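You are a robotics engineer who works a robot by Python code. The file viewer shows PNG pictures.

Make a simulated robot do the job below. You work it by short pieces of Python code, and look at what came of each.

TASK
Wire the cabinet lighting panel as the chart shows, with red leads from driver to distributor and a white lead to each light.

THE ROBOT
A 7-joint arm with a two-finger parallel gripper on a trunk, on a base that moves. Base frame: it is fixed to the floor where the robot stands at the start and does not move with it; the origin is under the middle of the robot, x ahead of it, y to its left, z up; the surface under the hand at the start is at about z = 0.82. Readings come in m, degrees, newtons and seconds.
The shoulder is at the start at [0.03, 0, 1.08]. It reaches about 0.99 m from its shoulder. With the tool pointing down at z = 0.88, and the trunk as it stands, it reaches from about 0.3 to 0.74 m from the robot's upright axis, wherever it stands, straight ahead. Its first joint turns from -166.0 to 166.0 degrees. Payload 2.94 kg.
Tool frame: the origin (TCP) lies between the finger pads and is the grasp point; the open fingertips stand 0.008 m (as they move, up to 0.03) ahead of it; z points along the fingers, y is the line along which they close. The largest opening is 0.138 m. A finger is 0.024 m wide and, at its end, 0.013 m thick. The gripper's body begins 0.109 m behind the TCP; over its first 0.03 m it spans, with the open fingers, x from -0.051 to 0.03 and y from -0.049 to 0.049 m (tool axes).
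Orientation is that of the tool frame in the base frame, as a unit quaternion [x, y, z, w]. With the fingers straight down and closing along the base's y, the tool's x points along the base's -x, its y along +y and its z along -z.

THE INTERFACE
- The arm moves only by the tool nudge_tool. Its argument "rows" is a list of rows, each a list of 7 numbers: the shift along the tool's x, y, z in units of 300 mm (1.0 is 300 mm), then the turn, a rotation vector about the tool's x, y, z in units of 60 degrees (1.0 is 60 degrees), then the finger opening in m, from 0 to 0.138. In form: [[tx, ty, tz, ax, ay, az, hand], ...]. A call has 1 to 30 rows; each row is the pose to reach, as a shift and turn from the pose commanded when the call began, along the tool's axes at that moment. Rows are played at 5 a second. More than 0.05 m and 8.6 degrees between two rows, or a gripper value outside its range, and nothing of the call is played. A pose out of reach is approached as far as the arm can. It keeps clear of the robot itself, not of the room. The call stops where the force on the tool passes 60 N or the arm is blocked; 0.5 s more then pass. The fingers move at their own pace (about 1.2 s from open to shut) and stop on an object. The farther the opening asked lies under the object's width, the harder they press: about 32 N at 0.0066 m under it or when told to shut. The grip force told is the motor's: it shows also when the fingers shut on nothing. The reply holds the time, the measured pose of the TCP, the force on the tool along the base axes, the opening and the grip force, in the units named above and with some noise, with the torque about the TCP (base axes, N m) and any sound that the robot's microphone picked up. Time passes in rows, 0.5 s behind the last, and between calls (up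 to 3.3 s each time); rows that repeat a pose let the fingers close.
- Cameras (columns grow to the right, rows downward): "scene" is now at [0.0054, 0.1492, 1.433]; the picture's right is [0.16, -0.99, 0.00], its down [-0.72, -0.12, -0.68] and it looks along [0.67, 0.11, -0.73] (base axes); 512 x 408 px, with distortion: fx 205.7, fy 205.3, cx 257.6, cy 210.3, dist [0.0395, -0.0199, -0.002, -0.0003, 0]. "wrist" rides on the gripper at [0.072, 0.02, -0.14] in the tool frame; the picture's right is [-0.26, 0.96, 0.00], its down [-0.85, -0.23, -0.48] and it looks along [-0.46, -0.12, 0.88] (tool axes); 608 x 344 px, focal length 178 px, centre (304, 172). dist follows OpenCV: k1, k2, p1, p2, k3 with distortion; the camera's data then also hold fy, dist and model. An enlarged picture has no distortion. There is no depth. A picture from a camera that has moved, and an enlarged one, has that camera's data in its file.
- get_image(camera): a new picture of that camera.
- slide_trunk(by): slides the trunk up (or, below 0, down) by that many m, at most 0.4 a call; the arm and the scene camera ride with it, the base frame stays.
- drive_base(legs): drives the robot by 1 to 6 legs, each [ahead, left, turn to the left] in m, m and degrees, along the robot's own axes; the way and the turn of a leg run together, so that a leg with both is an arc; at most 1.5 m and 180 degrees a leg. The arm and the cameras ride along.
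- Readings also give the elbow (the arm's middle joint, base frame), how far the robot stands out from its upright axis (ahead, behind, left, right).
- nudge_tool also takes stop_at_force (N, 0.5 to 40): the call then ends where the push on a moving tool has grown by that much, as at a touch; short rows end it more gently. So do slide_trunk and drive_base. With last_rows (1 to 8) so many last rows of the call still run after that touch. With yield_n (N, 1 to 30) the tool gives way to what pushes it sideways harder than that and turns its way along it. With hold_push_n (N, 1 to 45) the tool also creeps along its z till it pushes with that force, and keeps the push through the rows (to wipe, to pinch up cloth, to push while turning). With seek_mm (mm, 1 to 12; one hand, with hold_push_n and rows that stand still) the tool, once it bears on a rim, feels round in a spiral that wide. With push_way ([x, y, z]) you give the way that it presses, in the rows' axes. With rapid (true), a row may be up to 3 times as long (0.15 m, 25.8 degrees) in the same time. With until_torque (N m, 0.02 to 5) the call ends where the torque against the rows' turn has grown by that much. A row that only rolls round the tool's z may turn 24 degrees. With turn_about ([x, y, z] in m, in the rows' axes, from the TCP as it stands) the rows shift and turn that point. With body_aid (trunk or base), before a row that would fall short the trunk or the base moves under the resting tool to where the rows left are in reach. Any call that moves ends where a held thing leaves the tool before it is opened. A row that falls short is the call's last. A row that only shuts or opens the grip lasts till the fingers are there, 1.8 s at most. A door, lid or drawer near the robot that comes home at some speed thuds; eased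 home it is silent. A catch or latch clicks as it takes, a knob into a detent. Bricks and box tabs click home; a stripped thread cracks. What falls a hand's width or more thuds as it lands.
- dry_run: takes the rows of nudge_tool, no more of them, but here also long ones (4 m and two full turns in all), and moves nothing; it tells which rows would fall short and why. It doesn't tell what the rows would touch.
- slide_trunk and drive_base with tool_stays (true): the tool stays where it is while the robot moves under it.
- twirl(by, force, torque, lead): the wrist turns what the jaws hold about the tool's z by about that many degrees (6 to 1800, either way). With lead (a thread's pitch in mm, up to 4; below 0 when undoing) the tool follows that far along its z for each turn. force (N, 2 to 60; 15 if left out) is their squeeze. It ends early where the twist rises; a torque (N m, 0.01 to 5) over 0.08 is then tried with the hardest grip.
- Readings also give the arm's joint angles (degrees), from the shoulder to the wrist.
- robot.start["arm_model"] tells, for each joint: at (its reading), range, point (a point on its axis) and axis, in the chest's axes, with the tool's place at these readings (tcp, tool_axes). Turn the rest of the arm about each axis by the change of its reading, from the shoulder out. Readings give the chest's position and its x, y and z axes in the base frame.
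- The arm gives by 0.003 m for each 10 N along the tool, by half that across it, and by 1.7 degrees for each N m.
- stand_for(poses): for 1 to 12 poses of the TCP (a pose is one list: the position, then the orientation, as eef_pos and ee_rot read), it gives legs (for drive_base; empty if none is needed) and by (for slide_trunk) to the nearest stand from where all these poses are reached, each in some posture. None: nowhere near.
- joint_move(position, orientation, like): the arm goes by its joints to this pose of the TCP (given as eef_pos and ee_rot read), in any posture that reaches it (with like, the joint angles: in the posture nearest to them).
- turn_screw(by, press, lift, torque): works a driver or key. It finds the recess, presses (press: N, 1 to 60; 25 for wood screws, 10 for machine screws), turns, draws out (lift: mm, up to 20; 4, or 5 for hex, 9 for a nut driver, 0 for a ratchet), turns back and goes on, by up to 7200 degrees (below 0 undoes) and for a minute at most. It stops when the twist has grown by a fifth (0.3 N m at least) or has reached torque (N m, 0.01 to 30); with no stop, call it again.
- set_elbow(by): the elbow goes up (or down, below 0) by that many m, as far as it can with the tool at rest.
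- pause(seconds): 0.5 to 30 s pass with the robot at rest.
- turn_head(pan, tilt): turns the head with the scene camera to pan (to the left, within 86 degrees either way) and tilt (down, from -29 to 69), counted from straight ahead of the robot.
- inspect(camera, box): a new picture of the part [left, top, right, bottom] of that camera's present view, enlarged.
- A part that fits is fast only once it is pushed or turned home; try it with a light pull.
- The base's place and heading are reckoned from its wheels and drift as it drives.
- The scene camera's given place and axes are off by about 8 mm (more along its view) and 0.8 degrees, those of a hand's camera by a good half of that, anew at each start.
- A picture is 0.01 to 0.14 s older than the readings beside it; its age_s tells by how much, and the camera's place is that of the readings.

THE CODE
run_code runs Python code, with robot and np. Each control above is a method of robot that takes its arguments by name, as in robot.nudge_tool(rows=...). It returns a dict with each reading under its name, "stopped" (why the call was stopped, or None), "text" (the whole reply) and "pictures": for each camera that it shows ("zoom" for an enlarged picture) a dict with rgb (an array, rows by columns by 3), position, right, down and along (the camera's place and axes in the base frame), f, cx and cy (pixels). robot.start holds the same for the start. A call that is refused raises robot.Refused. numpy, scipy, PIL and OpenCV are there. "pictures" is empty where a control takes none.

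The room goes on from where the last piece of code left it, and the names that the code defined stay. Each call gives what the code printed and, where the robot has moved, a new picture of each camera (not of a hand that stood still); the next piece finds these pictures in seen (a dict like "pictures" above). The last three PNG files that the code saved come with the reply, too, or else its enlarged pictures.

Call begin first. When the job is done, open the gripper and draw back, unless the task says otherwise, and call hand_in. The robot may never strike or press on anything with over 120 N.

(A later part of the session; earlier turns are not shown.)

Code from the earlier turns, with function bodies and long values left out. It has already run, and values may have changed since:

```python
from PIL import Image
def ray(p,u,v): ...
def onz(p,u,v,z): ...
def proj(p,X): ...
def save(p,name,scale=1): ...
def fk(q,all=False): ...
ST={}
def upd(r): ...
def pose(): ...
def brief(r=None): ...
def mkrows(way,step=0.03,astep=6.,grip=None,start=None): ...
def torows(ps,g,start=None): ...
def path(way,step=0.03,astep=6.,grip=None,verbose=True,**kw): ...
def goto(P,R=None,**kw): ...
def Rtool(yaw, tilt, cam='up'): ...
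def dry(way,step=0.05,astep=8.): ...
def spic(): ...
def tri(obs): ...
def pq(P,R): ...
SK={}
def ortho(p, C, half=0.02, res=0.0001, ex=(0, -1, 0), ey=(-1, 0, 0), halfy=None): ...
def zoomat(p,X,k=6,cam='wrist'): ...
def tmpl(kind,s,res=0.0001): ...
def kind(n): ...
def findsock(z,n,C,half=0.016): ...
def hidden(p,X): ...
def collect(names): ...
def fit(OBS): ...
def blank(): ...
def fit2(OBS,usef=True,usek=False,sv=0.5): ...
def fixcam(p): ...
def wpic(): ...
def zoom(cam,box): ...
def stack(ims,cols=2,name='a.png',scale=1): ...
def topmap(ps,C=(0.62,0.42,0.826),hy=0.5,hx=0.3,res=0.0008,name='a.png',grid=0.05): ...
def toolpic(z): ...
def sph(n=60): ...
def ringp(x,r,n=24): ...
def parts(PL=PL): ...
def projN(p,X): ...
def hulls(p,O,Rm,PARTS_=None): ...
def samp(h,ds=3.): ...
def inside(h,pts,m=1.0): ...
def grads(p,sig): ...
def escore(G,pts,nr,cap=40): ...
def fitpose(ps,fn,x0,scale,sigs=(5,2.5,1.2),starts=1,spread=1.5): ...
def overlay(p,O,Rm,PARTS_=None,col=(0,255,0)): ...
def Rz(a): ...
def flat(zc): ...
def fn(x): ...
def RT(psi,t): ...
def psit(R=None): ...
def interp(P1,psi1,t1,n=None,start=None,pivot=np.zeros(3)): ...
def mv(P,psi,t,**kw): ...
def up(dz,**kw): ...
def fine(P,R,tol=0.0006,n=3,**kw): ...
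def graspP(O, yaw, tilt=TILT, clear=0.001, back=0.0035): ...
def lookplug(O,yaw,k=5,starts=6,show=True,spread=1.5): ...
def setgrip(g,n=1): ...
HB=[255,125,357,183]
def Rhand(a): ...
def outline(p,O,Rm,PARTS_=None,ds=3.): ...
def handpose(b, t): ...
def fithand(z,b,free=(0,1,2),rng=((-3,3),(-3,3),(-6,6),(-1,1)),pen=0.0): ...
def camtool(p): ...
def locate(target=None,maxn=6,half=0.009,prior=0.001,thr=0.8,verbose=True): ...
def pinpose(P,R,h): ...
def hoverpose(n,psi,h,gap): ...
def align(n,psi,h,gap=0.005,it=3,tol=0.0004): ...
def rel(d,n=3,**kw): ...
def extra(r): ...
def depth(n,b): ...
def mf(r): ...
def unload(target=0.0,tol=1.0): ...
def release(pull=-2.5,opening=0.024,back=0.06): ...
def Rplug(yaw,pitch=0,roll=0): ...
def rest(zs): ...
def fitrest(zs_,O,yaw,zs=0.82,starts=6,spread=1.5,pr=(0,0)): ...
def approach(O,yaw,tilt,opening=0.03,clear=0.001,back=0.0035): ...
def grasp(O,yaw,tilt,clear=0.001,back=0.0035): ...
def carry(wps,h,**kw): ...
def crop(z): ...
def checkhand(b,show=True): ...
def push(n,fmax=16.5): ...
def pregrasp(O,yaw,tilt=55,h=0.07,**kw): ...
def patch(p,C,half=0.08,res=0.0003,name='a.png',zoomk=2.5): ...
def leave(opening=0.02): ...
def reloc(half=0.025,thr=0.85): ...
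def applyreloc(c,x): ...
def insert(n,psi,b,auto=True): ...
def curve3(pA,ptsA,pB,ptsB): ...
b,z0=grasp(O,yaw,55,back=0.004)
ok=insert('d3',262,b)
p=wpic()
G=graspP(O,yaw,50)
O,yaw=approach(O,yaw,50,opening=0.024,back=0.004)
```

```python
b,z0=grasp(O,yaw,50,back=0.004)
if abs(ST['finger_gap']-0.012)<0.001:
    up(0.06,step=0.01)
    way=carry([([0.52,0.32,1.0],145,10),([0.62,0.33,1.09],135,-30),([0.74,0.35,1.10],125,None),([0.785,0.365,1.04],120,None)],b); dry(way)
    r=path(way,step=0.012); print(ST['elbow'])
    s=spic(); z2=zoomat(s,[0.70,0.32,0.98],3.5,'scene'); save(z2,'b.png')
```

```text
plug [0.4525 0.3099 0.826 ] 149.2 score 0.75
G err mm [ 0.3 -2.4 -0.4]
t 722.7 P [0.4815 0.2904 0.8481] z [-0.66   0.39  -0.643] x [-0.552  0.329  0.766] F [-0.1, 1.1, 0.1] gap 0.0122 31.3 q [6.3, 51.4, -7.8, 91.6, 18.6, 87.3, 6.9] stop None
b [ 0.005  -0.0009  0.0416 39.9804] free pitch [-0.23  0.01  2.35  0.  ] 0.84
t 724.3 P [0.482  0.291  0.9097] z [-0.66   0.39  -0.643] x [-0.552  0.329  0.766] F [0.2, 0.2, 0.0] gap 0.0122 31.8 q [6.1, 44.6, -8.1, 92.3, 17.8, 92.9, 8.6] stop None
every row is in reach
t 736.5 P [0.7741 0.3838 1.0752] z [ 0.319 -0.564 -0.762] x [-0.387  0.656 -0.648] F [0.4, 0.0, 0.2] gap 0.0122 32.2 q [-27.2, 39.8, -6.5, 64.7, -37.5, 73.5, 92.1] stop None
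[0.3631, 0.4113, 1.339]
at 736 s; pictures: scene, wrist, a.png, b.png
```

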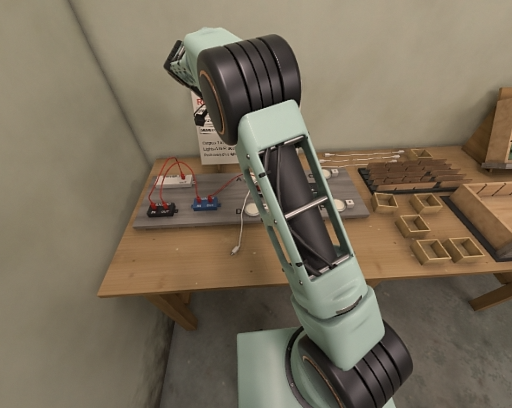

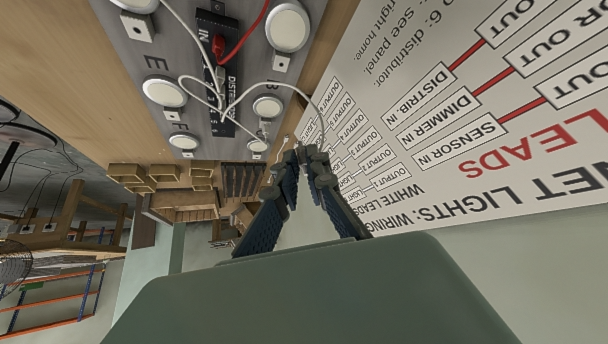

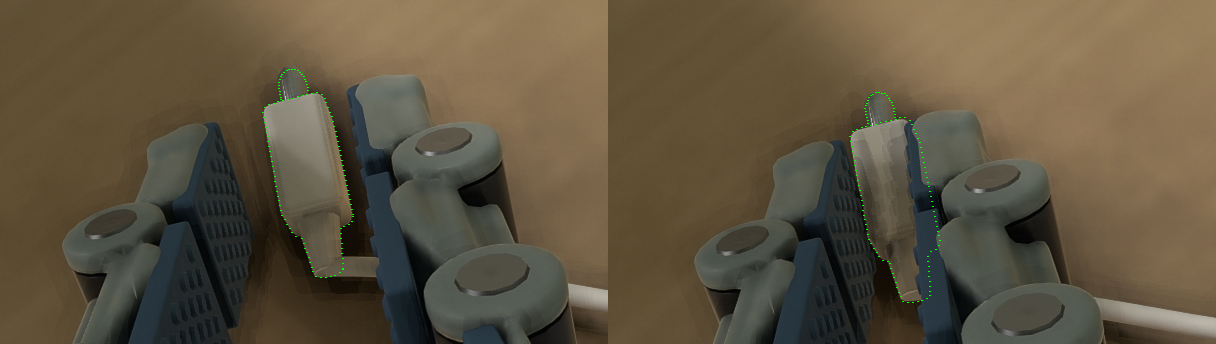

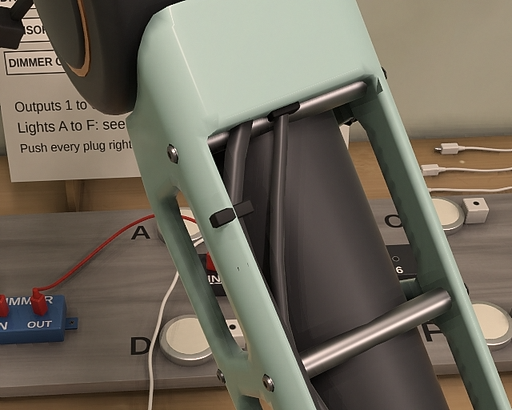

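```python
r=path(carry([([0.785,0.365,0.96],120,None)],b),step=0.008,stop_at_force=3)
z2=zoom('wrist',[180,40,420,176])
r=path(carry([([0.785,0.36,0.915],120,None),(SK['A']+[0,0,0.03],120,None)],b),step=0.006,stop_at_force=3)
z3=zoom('wrist',[200,80,420,204]); stack([z2,z3])
```

```text
t 740.1 P [0.774  0.3862 0.9941] z [ 0.321 -0.554 -0.768] x [-0.375  0.67  -0.64 ] F [-0.8, 0.6, 0.2] gap 0.0122 32.3 q [-28.2, 43.4, -7.7, 71.6, -38.3, 64.8, 99.7] stop None
t 743.1 P [0.774  0.365  0.9381] z [ 0.318 -0.558 -0.766] x [-0.387  0.662 -0.642] F [0.3, 0.2, -0.5] gap 0.0122 31.7 q [-27.3, 46.3, -9.2, 76.6, -39.7, 57.6, 102.7] stop None
at 743 s; pictures: scene, wrist, a.png
```

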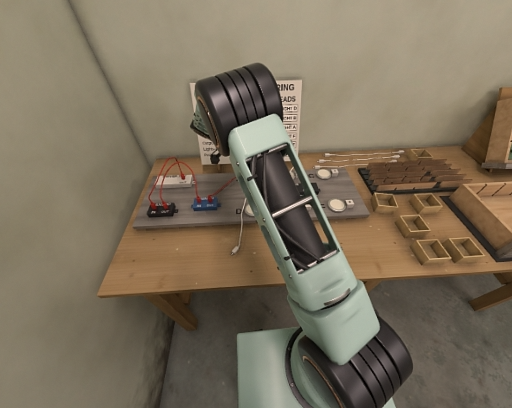

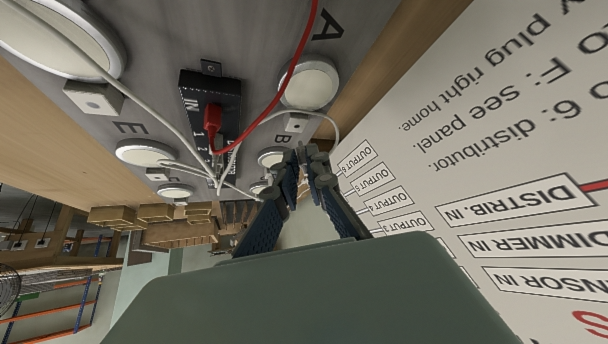

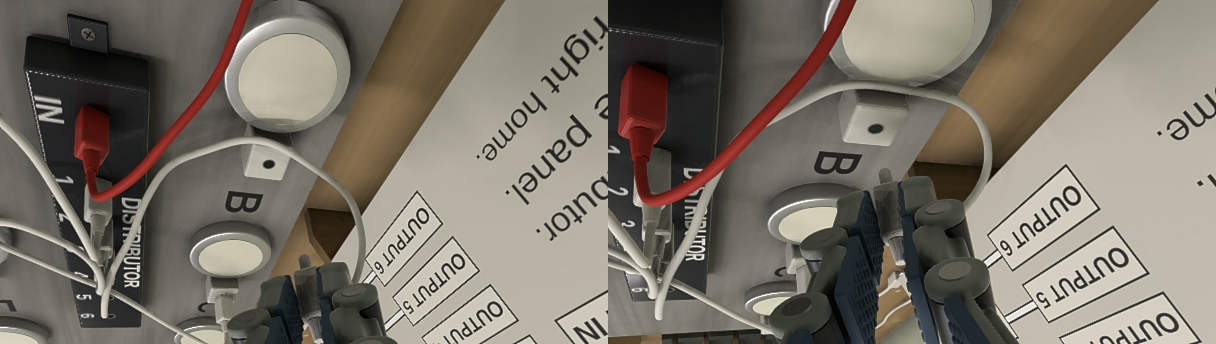

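```python
ok=insert('A',120,b)
```

```text
hand [ 0.0048 -0.0008  0.0417 39.4369] dy,dpitch [ 0.08 -0.54] sc 0.67
seen [('A', 0.92), ('D', 0.94), ('E', 0.99)] shift mm [-0.98 -0.73 -0.32] res [0.04, 0.16, 0.45]
tip error mm [-1.26  0.35  1.39] axis [ 0.002  0.001 -1.   ]
seen [('A', 0.95), ('D', 0.95), ('E', 0.99)] shift mm [-0.4  -0.    0.38] res [0.03, 0.13, 0.47]
tip error mm [0.41 0.97 0.33] axis [ 0.    -0.007 -1.   ]
seen [('A', 0.95), ('D', 0.95), ('E', 0.99)] shift mm [-0.8   0.09 -0.61] res [0.04, 0.15, 0.47]
tip error mm [ 0.38 -0.01 -0.86] axis [ 0.002 -0.008 -1.   ]
4.6:-0.3/0.2 6.7:0.9/0.8 8.0:2.5/1.9 7.5:3.9/1.4 9.1:4.9/2.1 10.3:7.2/2.5 10.8:9.5/1.4 12.9:8.1/1.4 15.3:8.1/1.1* 15.4:12.4/1.6 15.5:15.5/1.3 15.6:18.6/2.0 ['snap'] None
OK
at 758 s; pictures: scene, wrist, a.png
```

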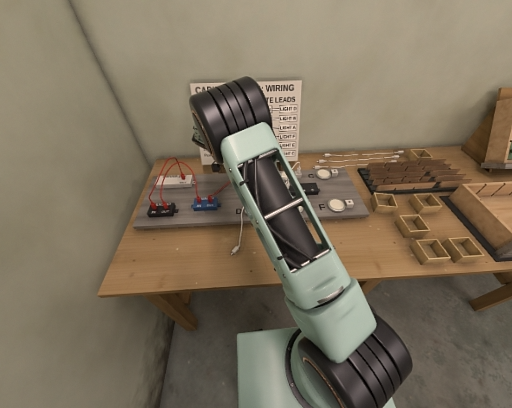

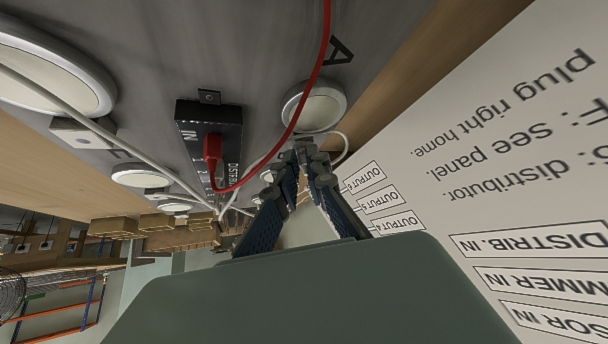

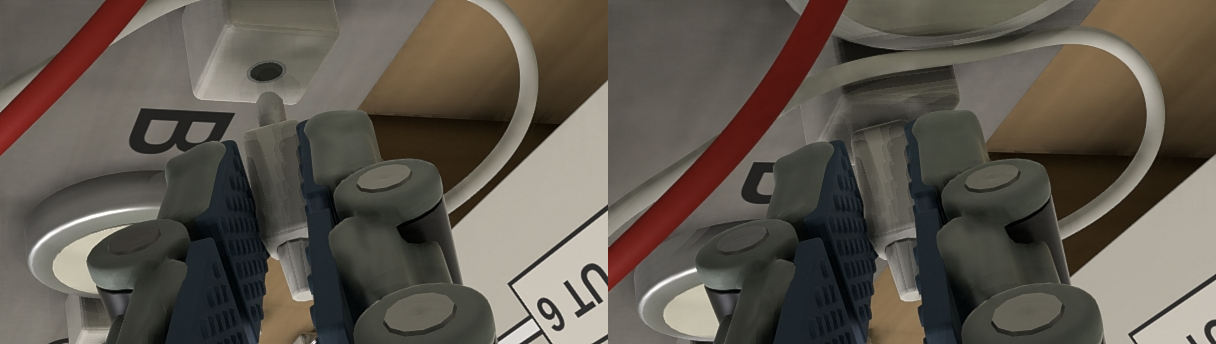

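```python
leave(0.02)
mv([0.62,0.44,1.07],140,-10,grip=0.09)
mv([0.50,0.43,1.0],150,5)
p=wpic(); patch(p,[0.49,0.45,0.826],0.06)
```

```text
unloaded [ 0.49 -0.92  0.59] pull [ 0.24 -0.08 -2.39] rise mm 0.1 None
t 769.5 P [0.7533 0.3985 0.9526] z [ 0.321 -0.562 -0.763] x [-0.379  0.662 -0.647] F [-0.1, 0.5, 0.3] gap 0.02 0.1 q [-31.8, 44.5, -9.9, 77.8, -38.9, 60.5, 105.3] stop None
t 770.9 P [0.7434 0.4207 1.0127] z [ 0.32  -0.56  -0.764] x [-0.378  0.664 -0.645] F [-0.3, 0.2, 0.9] gap 0.0401 0.1 q [-33.8, 40.3, -9.3, 74.5, -37.3, 67.8, 101.9] stop None
t 772.8 P [0.6184 0.4409 1.0712] z [ 0.137 -0.115 -0.984] x [-0.759  0.627 -0.178] F [0.0, 0.9, -0.2] gap 0.0895 0.1 q [-18.7, 17.0, 3.4, 91.4, -11.0, 67.1, 65.0] stop None
t 774.3 P [0.4997 0.4303 0.9986] z [-0.079  0.044 -0.996] x [-0.858  0.506  0.091] F [0.2, 0.5, 0.1] gap 0.0895 0.0 q [-12.3, 9.5, 5.7, 113.3, 3.3, 60.8, 46.3] stop None
at 774 s; pictures: scene, wrist, a.png
```

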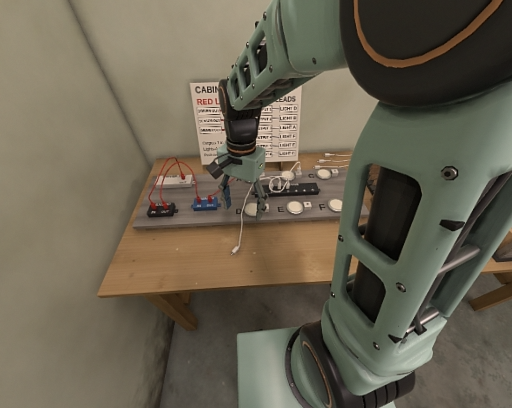

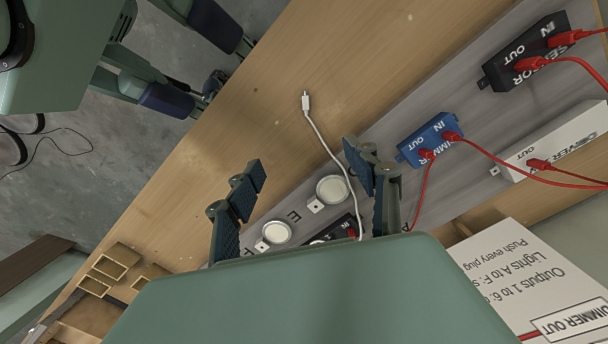

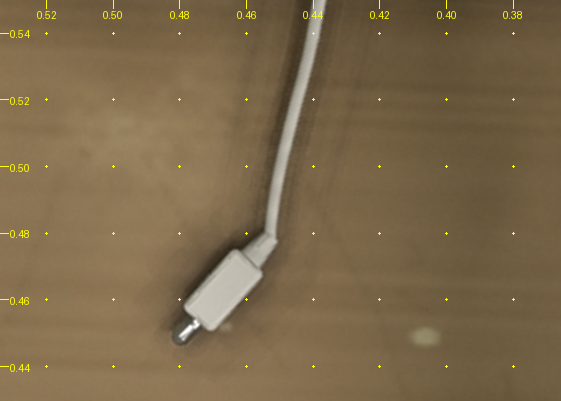

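```python
O,yaw,_=lookplug(np.array([0.454,0.475,0.826]),137,k=6,show=False)
G=graspP(O,yaw,50); dry(interp(G+[0,0,0.07],yaw,50)+[(G,RT(yaw,50))])
pregrasp(O,yaw,50,grip=0.04)
O,yaw=approach(O,yaw,50,opening=0.026,back=0.004); Image.open('a.png').save('b.png')
b,z0=grasp(O,yaw,50,back=0.004)
```

```text
plug [0.4544 0.4755 0.826 ] 138.0 score 0.8
every row is in reach
t 776.5 P [0.4907 0.4431 0.9319] z [-0.573  0.514 -0.638] x [-0.475  0.427  0.77 ] F [0.6, 0.4, 0.6] gap 0.0398 0.0 q [5.2, 38.9, 8.1, 98.9, 27.8, 83.1, 30.7] stop None
t 778.6 P [0.4835 0.4492 0.8903] z [-0.568  0.509 -0.647] x [-0.478  0.436  0.762] F [0.4, 0.7, 0.4] gap 0.0354 0.0 q [4.4, 42.5, 8.0, 100.6, 27.8, 77.6, 28.8] stop None
plug [0.4533 0.4758 0.826 ] 138.0 score 0.77
plug [0.4537 0.4756 0.826 ] 138.0 score 0.75
plug [0.4539 0.4767 0.826 ] 137.9 score 0.75
G err mm [-1.1 -1.1  1.1]
t 784.9 P [0.4777 0.4531 0.8495] z [-0.568  0.516 -0.641] x [-0.478  0.426  0.768] F [0.0, 0.1, 0.4] gap 0.0118 31.8 q [4.3, 47.3, 8.2, 101.2, 28.3, 73.0, 26.1] stop None
b [ 0.0045 -0.001   0.0409 39.897 ] free pitch [-0.34  0.06  2.68  0.  ] 0.89
at 785 s; pictures: scene, wrist, b.png, a.png
```

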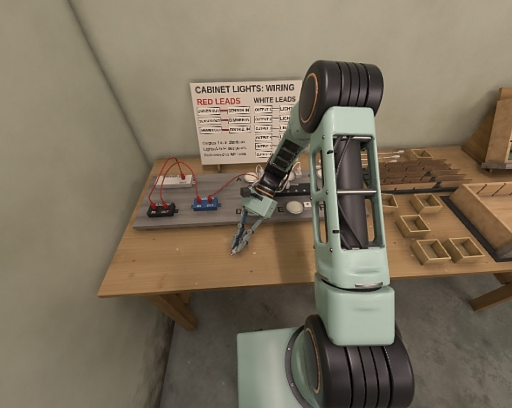

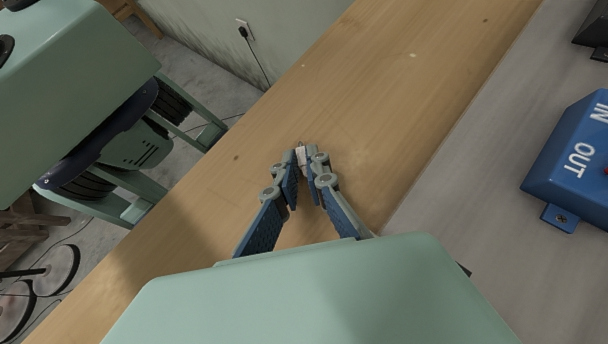

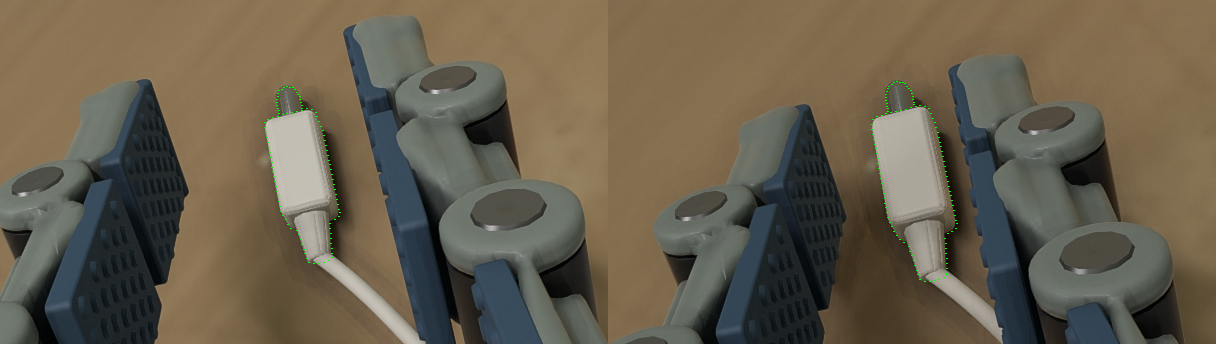

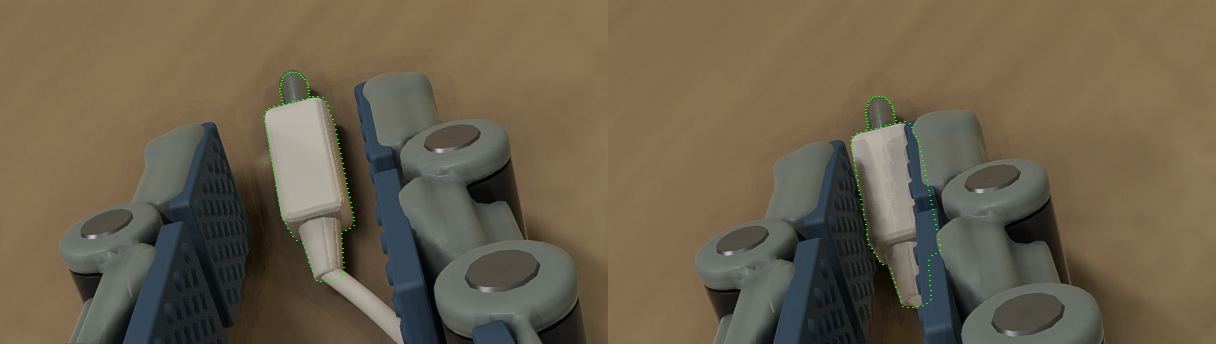

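```python
up(0.06,step=0.01)
way=carry([([0.49,0.42,0.93],165,10),([0.53,0.36,0.93],225,-25),([0.57,0.345,0.92],240,None),(SK['D']+[0,0,0.035],240,None)],b); dry(way)
r=path(way,step=0.012); print(ST['elbow'])
s=spic(); z2=zoomat(s,[0.64,0.37,0.9],4,'scene'); save(z2,'b.png',1.2)
```

```text
t 786.5 P [0.4783 0.4534 0.9087] z [-0.571  0.515 -0.64 ] x [-0.475  0.429  0.768] F [0.6, 0.0, 0.2] gap 0.0118 31.9 q [4.5, 40.2, 8.5, 101.6, 28.4, 78.9, 29.5] stop None
every row is in reach
t 793.6 P [0.5904 0.3314 0.9407] z [ 0.318  0.557 -0.767] x [-0.38  -0.667 -0.641] F [-0.2, 0.0, -1.1] gap 0.0118 31.9 q [15.7, 19.5, -1.9, 123.6, 61.1, 46.6, -126.0] stop None
[0.2782, 0.2555, 1.4108]
at 794 s; pictures: scene, wrist, b.png
```

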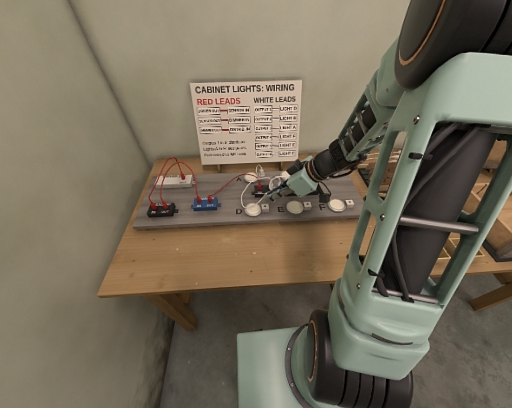

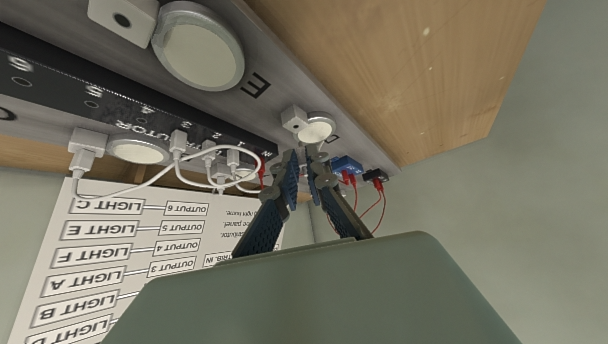

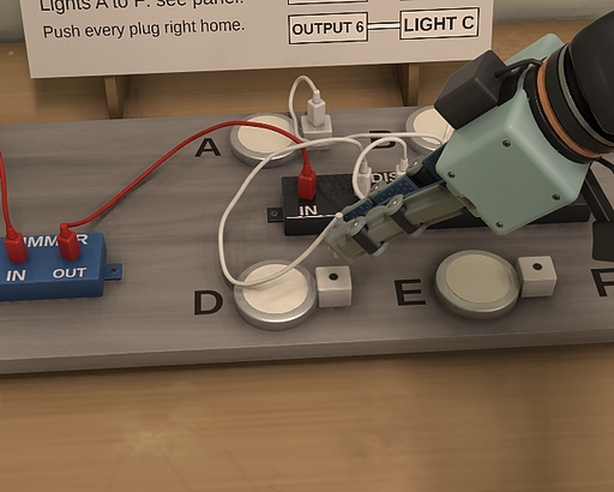

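```python
ok=insert('D',240,b)
if ok:
    leave(0.024)
    mv([0.58,0.20,1.08],200,0,grip=0.138)
    mv([0.80,0.03,1.08],180,-25)
    p=wpic(); z=zoomat(p,[0.93,-0.1,0.826],2); topmap([z],C=(0.87,-0.08,0.826),hy=0.36,hx=0.22,res=0.0006,name='b.png')
```

```text
hand [ 0.0049 -0.0009  0.0406 41.4131] dy,dpitch [0.09 1.52] sc 0.64
seen [('D', 0.97), ('E', 0.99), ('d4', 0.92), ('d5', 0.91)] shift mm [-1.76 -0.18  1.23] res [0.04, 0.12, 0.12, 0.08]
tip error mm [1.82 0.82 1.04] axis [ 0.001 -0.001 -1.   ]
seen [('D', 0.97), ('E', 0.99), ('d4', 0.95), ('d5', 0.95)] shift mm [-1.7  -1.2  -0.77] res [0.05, 0.07, 0.05, 0.05]
tip error mm [ 0.28  0.1  -0.7 ] axis [ 0.003 -0.001 -1.   ]
4.9:-0.4/0.3 5.7:0.1/0.4 8.1:2.2/0.2 9.8:3.8/0.1 10.3:5.5/0.5 11.9:8.3/0.5 14.1:9.2/0.7 16.1:7.8/0.7* 16.1:10.4/0.8 16.3:16.4/1.0 16.3:19.1/1.1 ['snap'] None
OK
unloaded [0.48 0.08 0.42] pull [-0.14 -0.36 -2.94] rise mm 0.1 None
t 817.1 P [0.5739 0.2982 0.9493] z [ 0.331  0.569 -0.753] x [-0.377 -0.651 -0.659] F [-0.1, -0.7, -0.1] gap 0.0243 0.1 q [20.5, 18.4, -3.4, 124.5, 59.7, 50.9, -129.1] stop None
t 818.5 P [0.559  0.2748 1.0106] z [ 0.331  0.569 -0.753] x [-0.377 -0.651 -0.659] F [0.6, 0.4, 1.5] gap 0.04 0.1 q [22.0, 11.0, -6.0, 122.0, 52.0, 58.7, -121.1] stop None
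t 821.1 P [0.5799 0.2007 1.0795] z [ 0.003  0.005 -1.   ] x [-0.941 -0.337 -0.005] F [-0.8, -0.1, -0.1] gap 0.1376 0.1 q [5.9, 13.1, -7.3, 94.4, 1.9, 72.3, -33.8] stop None
t 823.5 P [0.8033 0.0312 1.0815] z [ 0.416 -0.003 -0.909] x [-0.909 -0.007 -0.416] F [-0.1, 0.3, 0.1] gap 0.1376 0.1 q [21.2, 42.3, -8.6, 53.1, 18.6, 63.5, -32.4] stop None
at 823 s; pictures: scene, wrist, a.png, b.png
```

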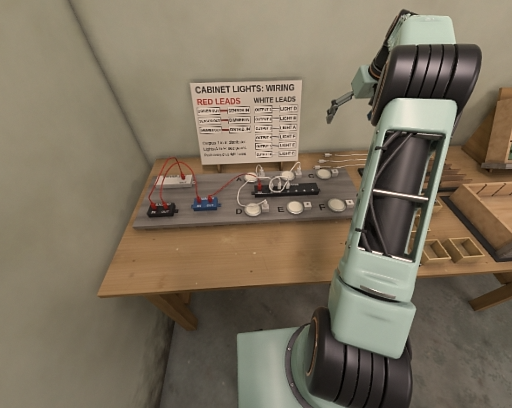

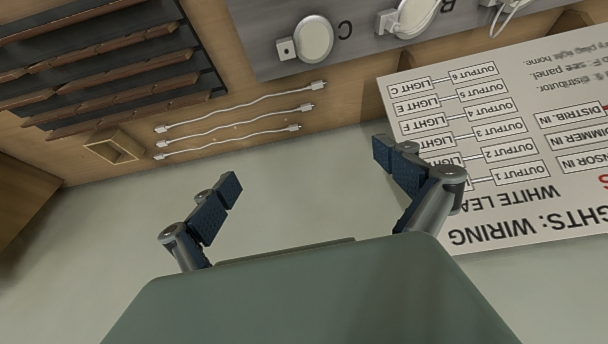

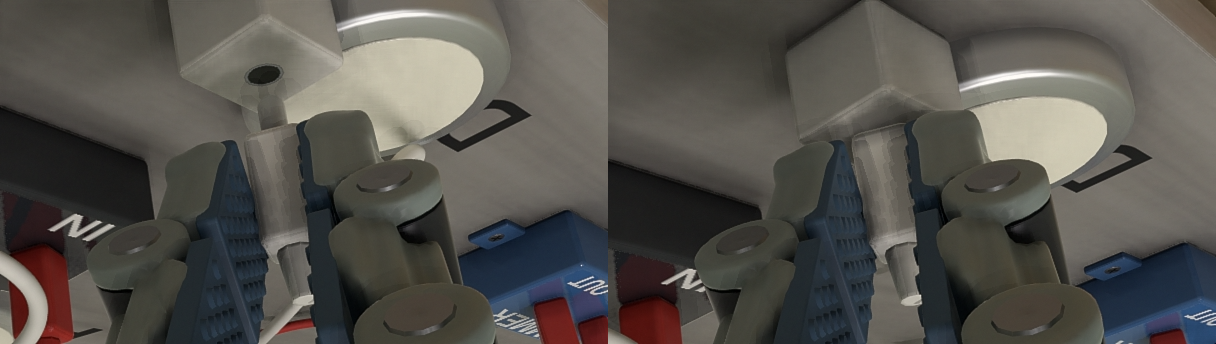

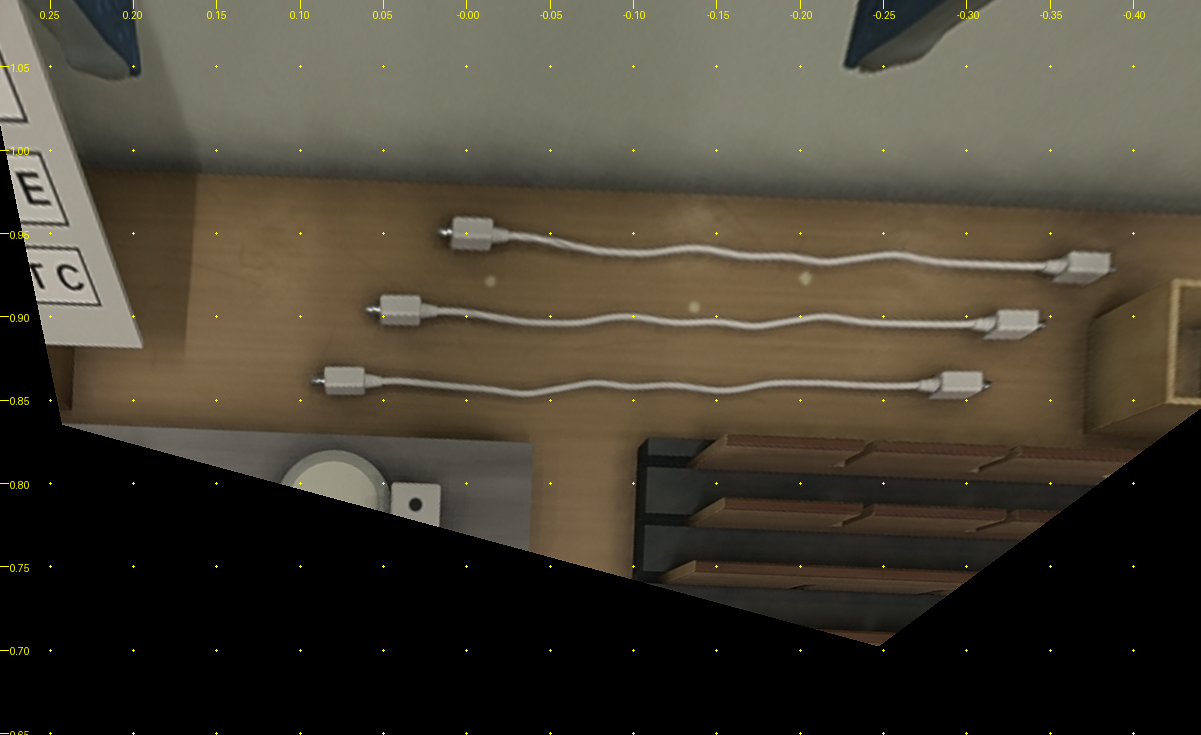

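```python
pR1=wpic(); zR1=zoomat(pR1,[0.79,-0.13,0.88],3)
mv([0.72,-0.02,1.04],200,-10)
pR2=wpic(); zR2=zoomat(pR2,[0.79,-0.13,0.88],3); stack([zR1,zR2],name='b.png')
mv([0.42,0.12,1.06],180,20)
pL=wpic(); save(pL,'a.png',1.6)
```

```text
t 824.9 P [ 0.7191 -0.0192  1.0388] z [ 0.169  0.061 -0.984] x [-0.922 -0.342 -0.18 ] F [-0.1, -0.7, 0.7] gap 0.1376 0.1 q [28.6, 46.4, -6.3, 49.2, 13.1, 78.5, -55.4] stop None
t 827.7 P [0.4213 0.1202 1.0589] z [-0.341  0.003 -0.94 ] x [-0.94   0.006  0.341] F [1.3, 1.0, -0.4] gap 0.1376 0.1 q [11.8, 9.1, -14.4, 106.0, -6.4, 83.2, -24.6] stop None
at 828 s; pictures: scene, wrist, b.png, a.png
```

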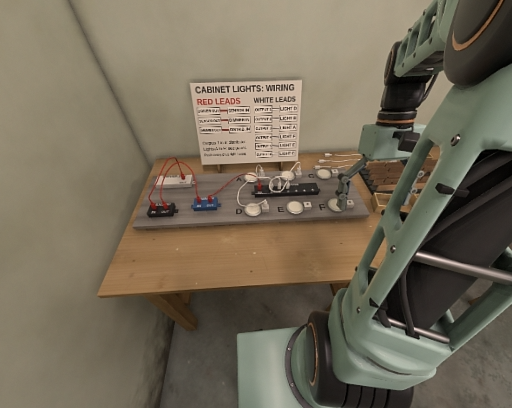

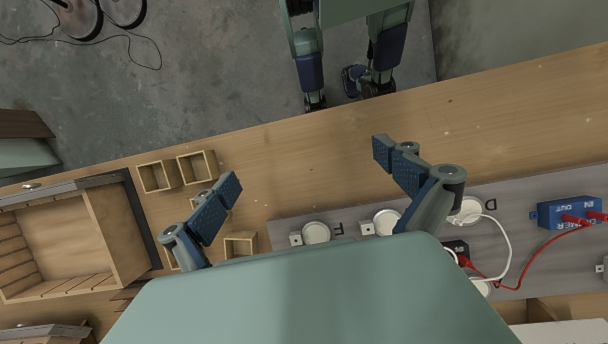

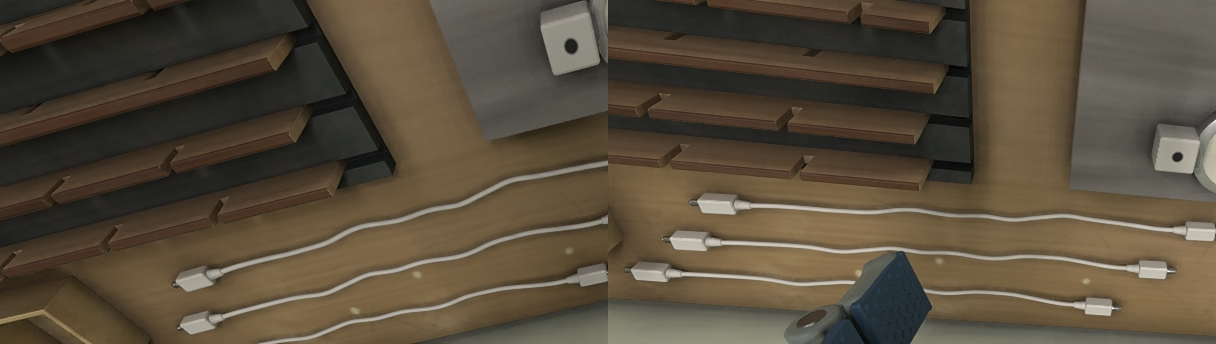

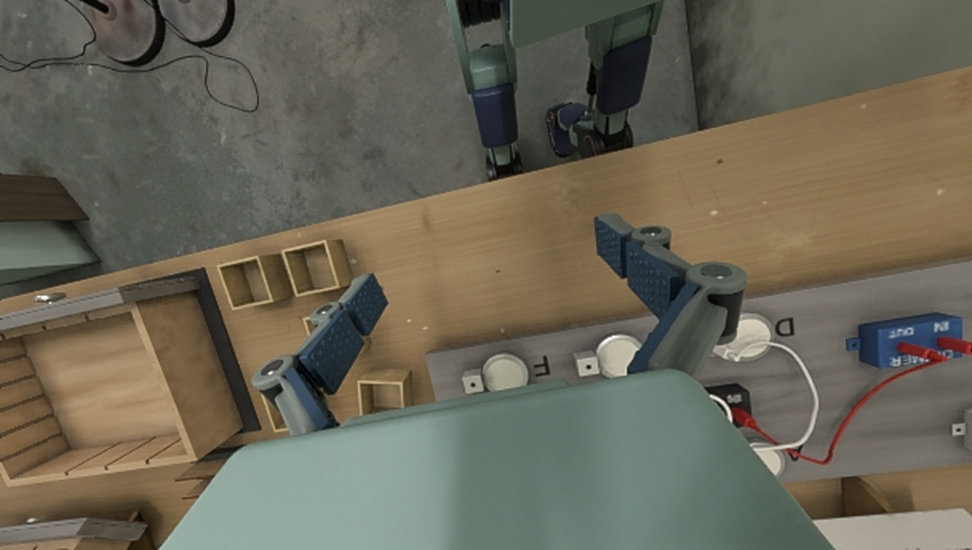

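```python
print('div back top',tri([(zR1,335,194),(zR2,921-608,190)]))
print('div 3 top',tri([(zR1,276,69),(zR2,938-608,93)]))
print('panel corner',tri([(zR1,491,141),(zR2,1070-608,189)]))
print('rack corner',tri([(zR1,395,176),(zR2,971-608,183)]))
for u,v in[(300,113),(200,140),(430,84)]: print('edge',onz(pL,u,v,0.82))
r=upd(robot.turn_head(pan=-25,tilt=66))
mv([0.50,0.40,1.10],180,0)
s=spic(); save(s,'a.png',2)
```

```text
div back top (array([ 0.8131, -0.1315,  0.8635]), [0.0002, 0.0002])
div 3 top (array([ 0.7432, -0.1118,  0.8707]), [0.0011, 0.0011])
panel corner (array([ 0.8198, -0.0327,  0.8404]), [0.0, 0.0])
rack corner (array([ 0.828 , -0.1061,  0.8276]), [0.001, 0.001])
edge [0.3261 0.116  0.82  ]
edge [ 0.3222 -0.1328  0.82  ]
edge [0.3422 0.3897 0.82  ]
t 831.5 P [0.5011 0.3997 1.1009] z [-0.002  0.002 -1.   ] x [-1.     0.006  0.002] F [1.1, -0.3, -0.6] gap 0.1376 0.1 q [-9.9, 0.5, 5.9, 106.2, 0.0, 73.4, 15.5] stop None
at 831 s; pictures: scene, wrist, a.png
```

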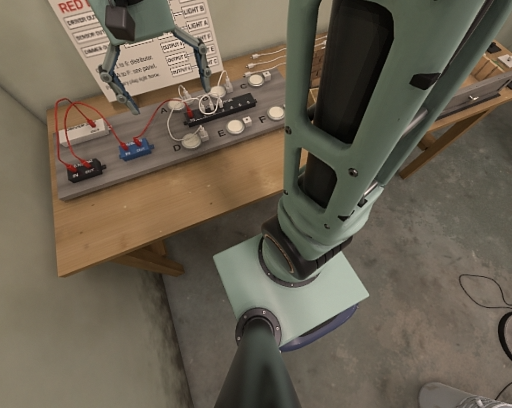

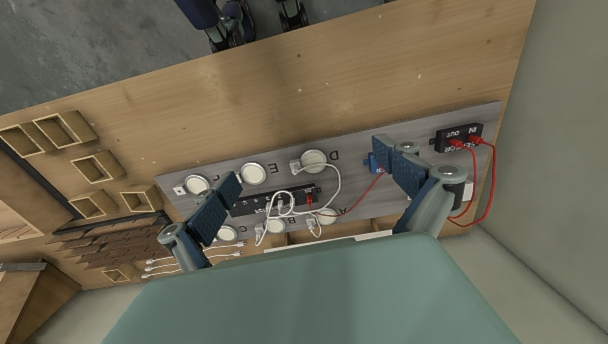

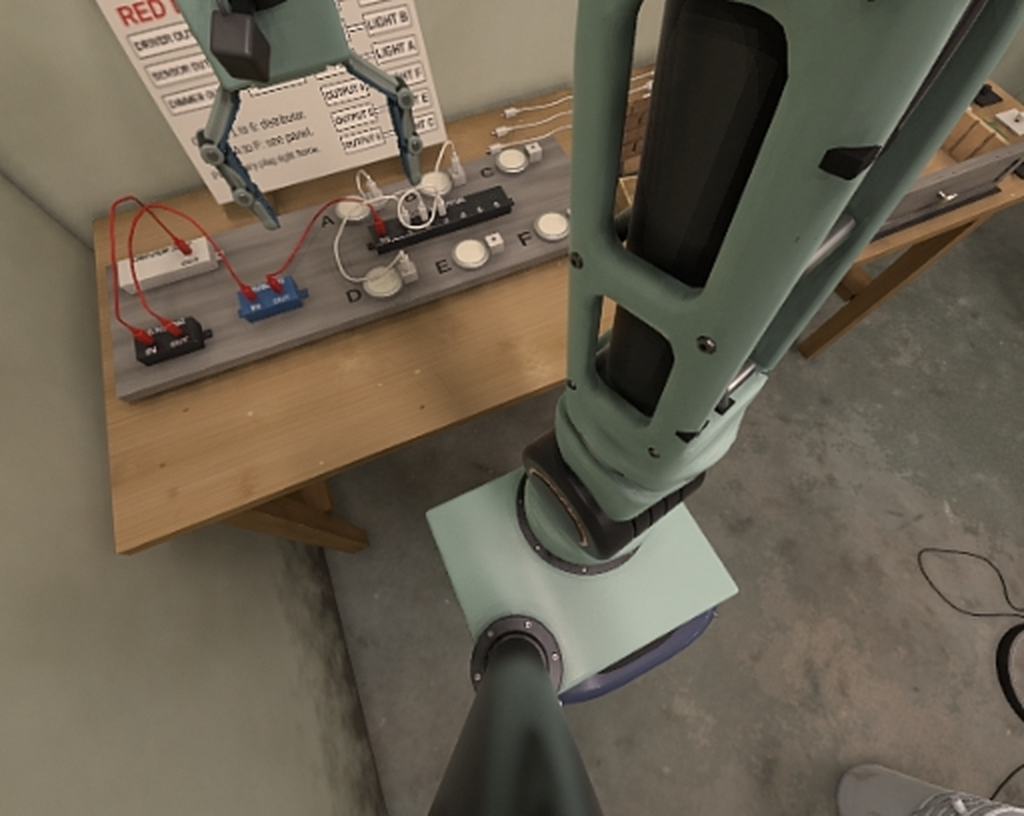

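```python
for leg in ([0,-0.07,0],[0.035,0,0],[0.035,0,0]):
    t0=ST['time_s']; r=upd(robot.drive_base(legs=[leg])); print(round(r['time_s']-t0,1),r['robot x, y, heading'],r['stopped'],r['chest position'],extra(r))
    if r['stopped']: break
upd(robot.turn_head(pan=-5,tilt=52))
mv([0.66,0.10,1.05],180,0)
c,x,e=reloc()
if e<0.6: applyreloc(c,x)
blank()
```

```text
1.1 [0.1048, 0.2284, -0.6] None [0.1022, 0.2279, 1.0819] {}
1.0 [0.136, 0.2318, -0.5] None [0.136, 0.2295, 1.0815] {}
1.1 [0.1766, 0.2308, -0.6] None [0.1713, 0.2299, 1.082] {}
t 838.4 P [0.6592 0.1007 1.0488] z [-0.004  0.006 -1.   ] x [-1.     0.004  0.004] F [-0.7, 0.8, 0.2] gap 0.1376 0.0 q [9.5, 17.4, -7.3, 93.7, 2.6, 69.4, -17.6] stop None
['F', 'E', 'C', 'd4', 'd5', 'd6'] shift [-0.235  -0.7175] yaw -0.19 dz -0.01 max res 0.07
at 838 s; pictures: scene, wrist, n.png
```

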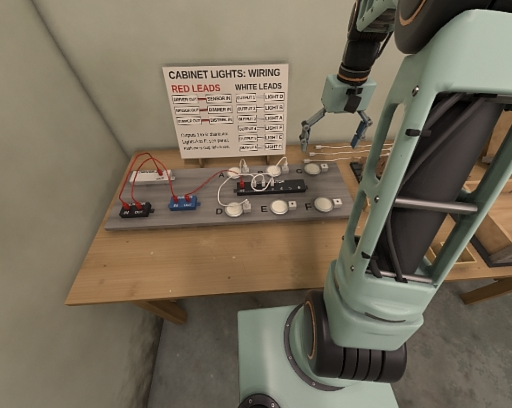

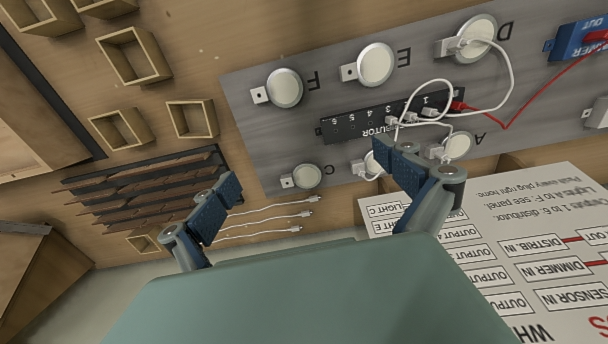

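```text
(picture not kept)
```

```python
def slantO(O,yaw,H):
    c=np.array(O)-Rz(yaw)[:,0]*0.014; return c+Rz(H)[:,0]*0.014
SH=np.array(ST['chest position'])+[0.03,0,0]
for nm,O_ in dict(w6=[0.862,0.085,0.826],w5=[0.903,0.052,0.826],w4=[0.95,0.008,0.826]).items():
    for t in (35,45):
        print(nm,t,[(H,round(float(np.linalg.norm(graspP(slantO(O_,90,H),H,t)-RT(H,t)[:,2]*0.272-SH)),3)) for H in (30,40,50,60,70,80)])
O=np.array([0.862,0.085,0.826]); H=66
G=graspP(slantO(O,90,H),H,45)
mv([0.72,0.03,1.05],110,15,grip=0.04)
way=interp(G+[0,0,0.07],H,45); dry(way+[(G,RT(H,45))])
```

```text
w6 35 [(30, 0.568), (40, 0.594), (50, 0.622), (60, 0.652), (70, 0.682), (80, 0.711)]
w6 45 [(30, 0.548), (40, 0.581), (50, 0.617), (60, 0.653), (70, 0.69), (80, 0.725)]
w5 35 [(30, 0.619), (40, 0.646), (50, 0.674), (60, 0.704), (70, 0.734), (80, 0.763)]
w5 45 [(30, 0.6), (40, 0.633), (50, 0.669), (60, 0.705), (70, 0.742), (80, 0.777)]
w4 35 [(30, 0.681), (40, 0.708), (50, 0.737), (60, 0.767), (70, 0.796), (80, 0.825)]
w4 45 [(30, 0.663), (40, 0.696), (50, 0.732), (60, 0.769), (70, 0.805), (80, 0.84)]
t 841.4 P [0.7204 0.0295 1.0511] z [-0.086  0.237 -0.968] x [-0.333  0.909  0.252] F [0.2, 0.6, -0.1] gap 0.0395 0.1 q [16.3, 40.0, -17.3, 60.5, 20.1, 92.6, 37.3] stop None
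every row is in reach
at 841 s; pictures: scene, wrist
```

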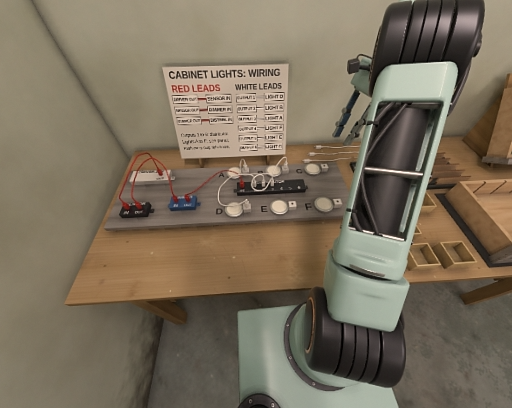

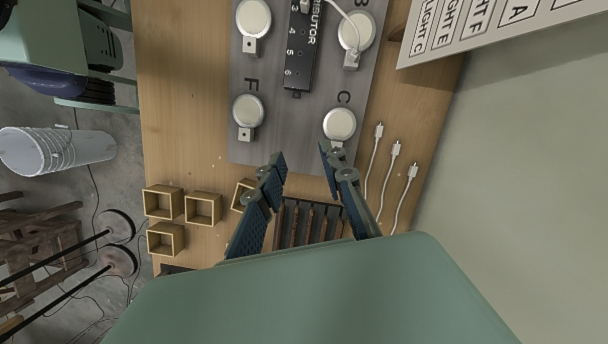

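```python
r=path(way,step=0.02); print(ST['elbow'])
O,yaw,im0=lookplug(O,90,k=6,spread=2,starts=8,show=False)
def slantgo(O,yaw,H,t,dz,opening,back=0.004):
    G=graspP(slantO(O,yaw,H),H,t,back=back)
    return goto(G+[0,0,dz],RT(H,t),grip=opening,step=0.005,stop_at_force=3)
slantgo(O,yaw,H,45,0.03,0.034)
O,yaw,im1=lookplug(O,yaw,k=5,spread=1,starts=4,show=False)
stack([im0,im1])
```

```text
t 843.8 P [0.8552 0.0558 0.9197] z [ 0.29   0.649 -0.703] x [0.288 0.642 0.711] F [-0.2, -0.2, 0.1] gap 0.0395 0.0 q [27.8, 63.5, -7.3, 48.9, 52.1, 81.5, 67.3] stop None
[0.4967, 0.0669, 1.2127]
plug [0.861  0.0865 0.826 ] 89.5 score 0.78
t 845.9 P [0.8527 0.0556 0.881 ] z [ 0.287  0.643 -0.709] x [0.287 0.649 0.705] F [0.6, -0.7, -0.3] gap 0.0337 0.1 q [28.0, 66.1, -6.9, 50.5, 52.1, 78.4, 64.2] stop None
plug [0.86   0.0853 0.826 ] 89.4 score 0.79
at 846 s; pictures: scene, wrist, a.png
```

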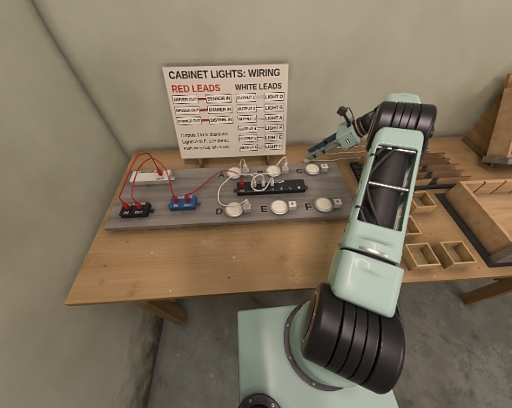

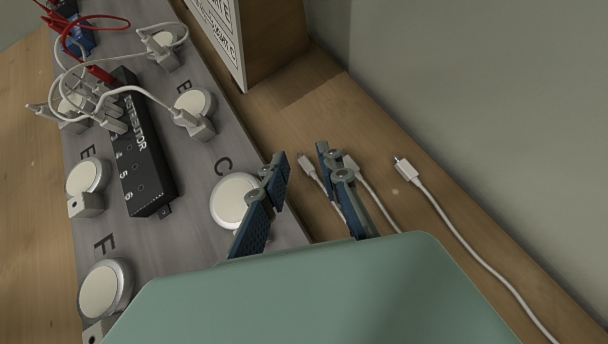

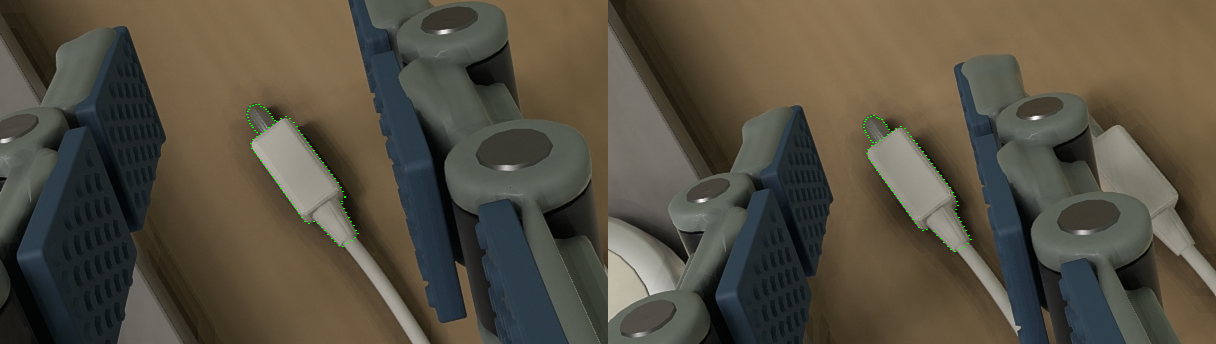

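```python
slantgo(O,yaw,H,45,0.01,0.028)
r=slantgo(O,yaw,H,45,0.0,0.028); rel([0,0,0],2)
ims=[zoom('wrist',HB)]
for g in (0.018,0.014,0.0):
    setgrip(g,3); print(ST['finger_gap'],ST['finger_force'],ST['contact_force']); ims.append(zoom('wrist',HB))
stack(ims)
```

```text
t 847.3 P [0.8526 0.0527 0.8582] z [ 0.288  0.643 -0.71 ] x [0.289 0.648 0.705] F [0.1, -0.5, 0.1] gap 0.0277 0.0 q [28.2, 68.3, -6.6, 49.6, 52.3, 77.5, 63.2] stop None
t 848.2 P [0.8524 0.0556 0.8499] z [ 0.286  0.652 -0.702] x [0.281 0.644 0.712] F [-0.5, -0.2, -0.7] gap 0.0277 0.0 q [28.4, 69.6, -6.2, 48.7, 52.3, 77.7, 62.6] stop None
0.0175 0.0 [0.3, -0.1, 0.4]
0.0136 0.1 [0.4, 0.5, 0.9]
0.0122 32.0 [0.3, 0.3, 0.1]
at 852 s; pictures: scene, wrist, a.png
```

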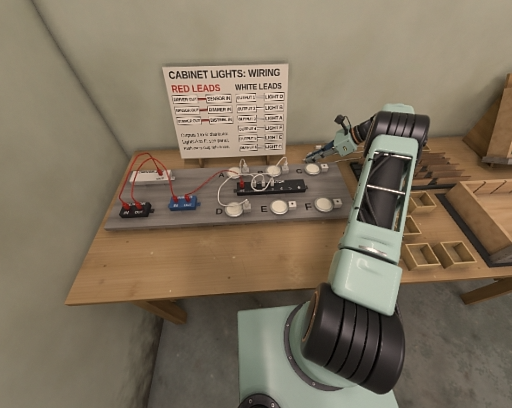

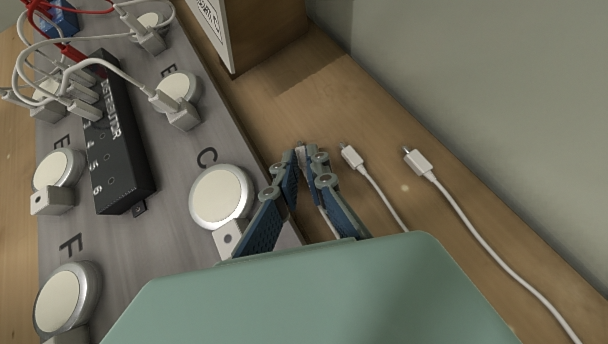

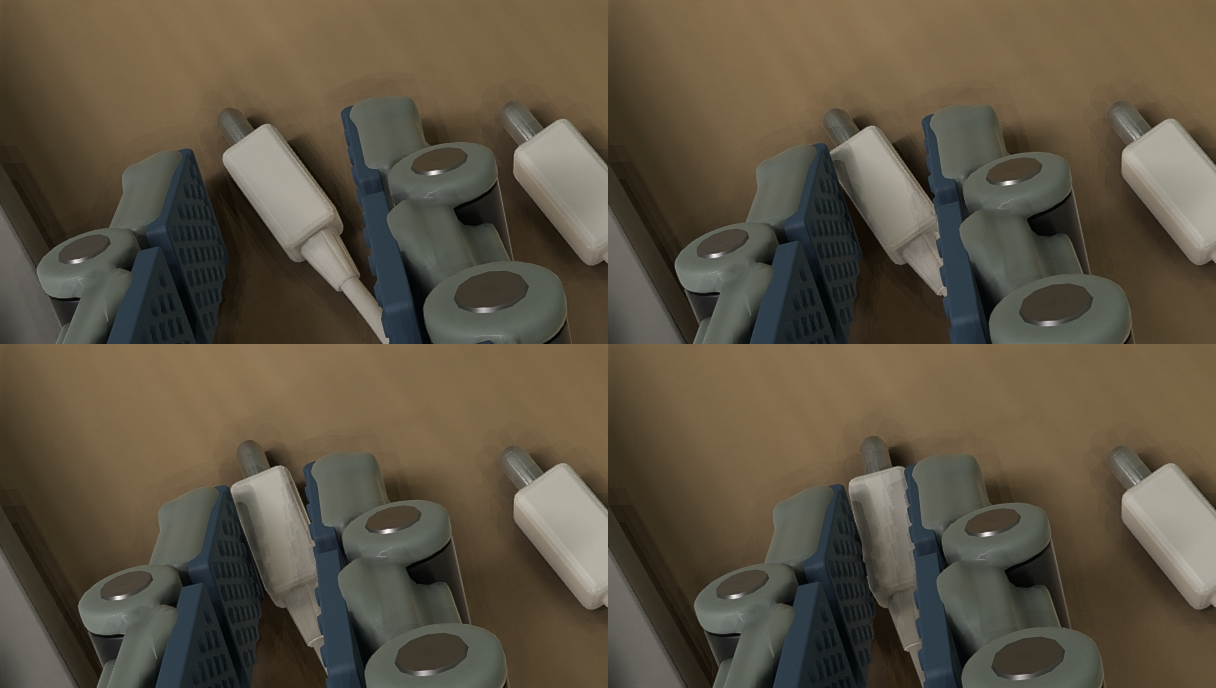

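```python
setgrip(0.024,2)
O,yaw,_=lookplug(slantO(O,yaw,H),H,k=6,spread=1,starts=4,show=False)
b,z0=grasp(O,yaw,45,back=0.004)
```

```text
plug [0.8651 0.0866 0.826 ] 76.5 score 0.78
plug [0.8638 0.0856 0.826 ] 76.5 score 0.76
G err mm [ 1.9  1.4 -0.6]
t 857.7 P [0.858  0.0554 0.8489] z [ 0.166  0.686 -0.709] x [0.166 0.689 0.706] F [0.6, 0.5, -0.7] gap 0.0121 32.2 q [29.1, 85.4, -6.1, 15.7, 48.6, 94.4, 69.6] stop None
b [ 0.0054 -0.0007  0.0385 45.1083] free pitch [-0.12  0.01  1.13  0.  ] 0.81
at 858 s; pictures: scene, wrist, a.png
```

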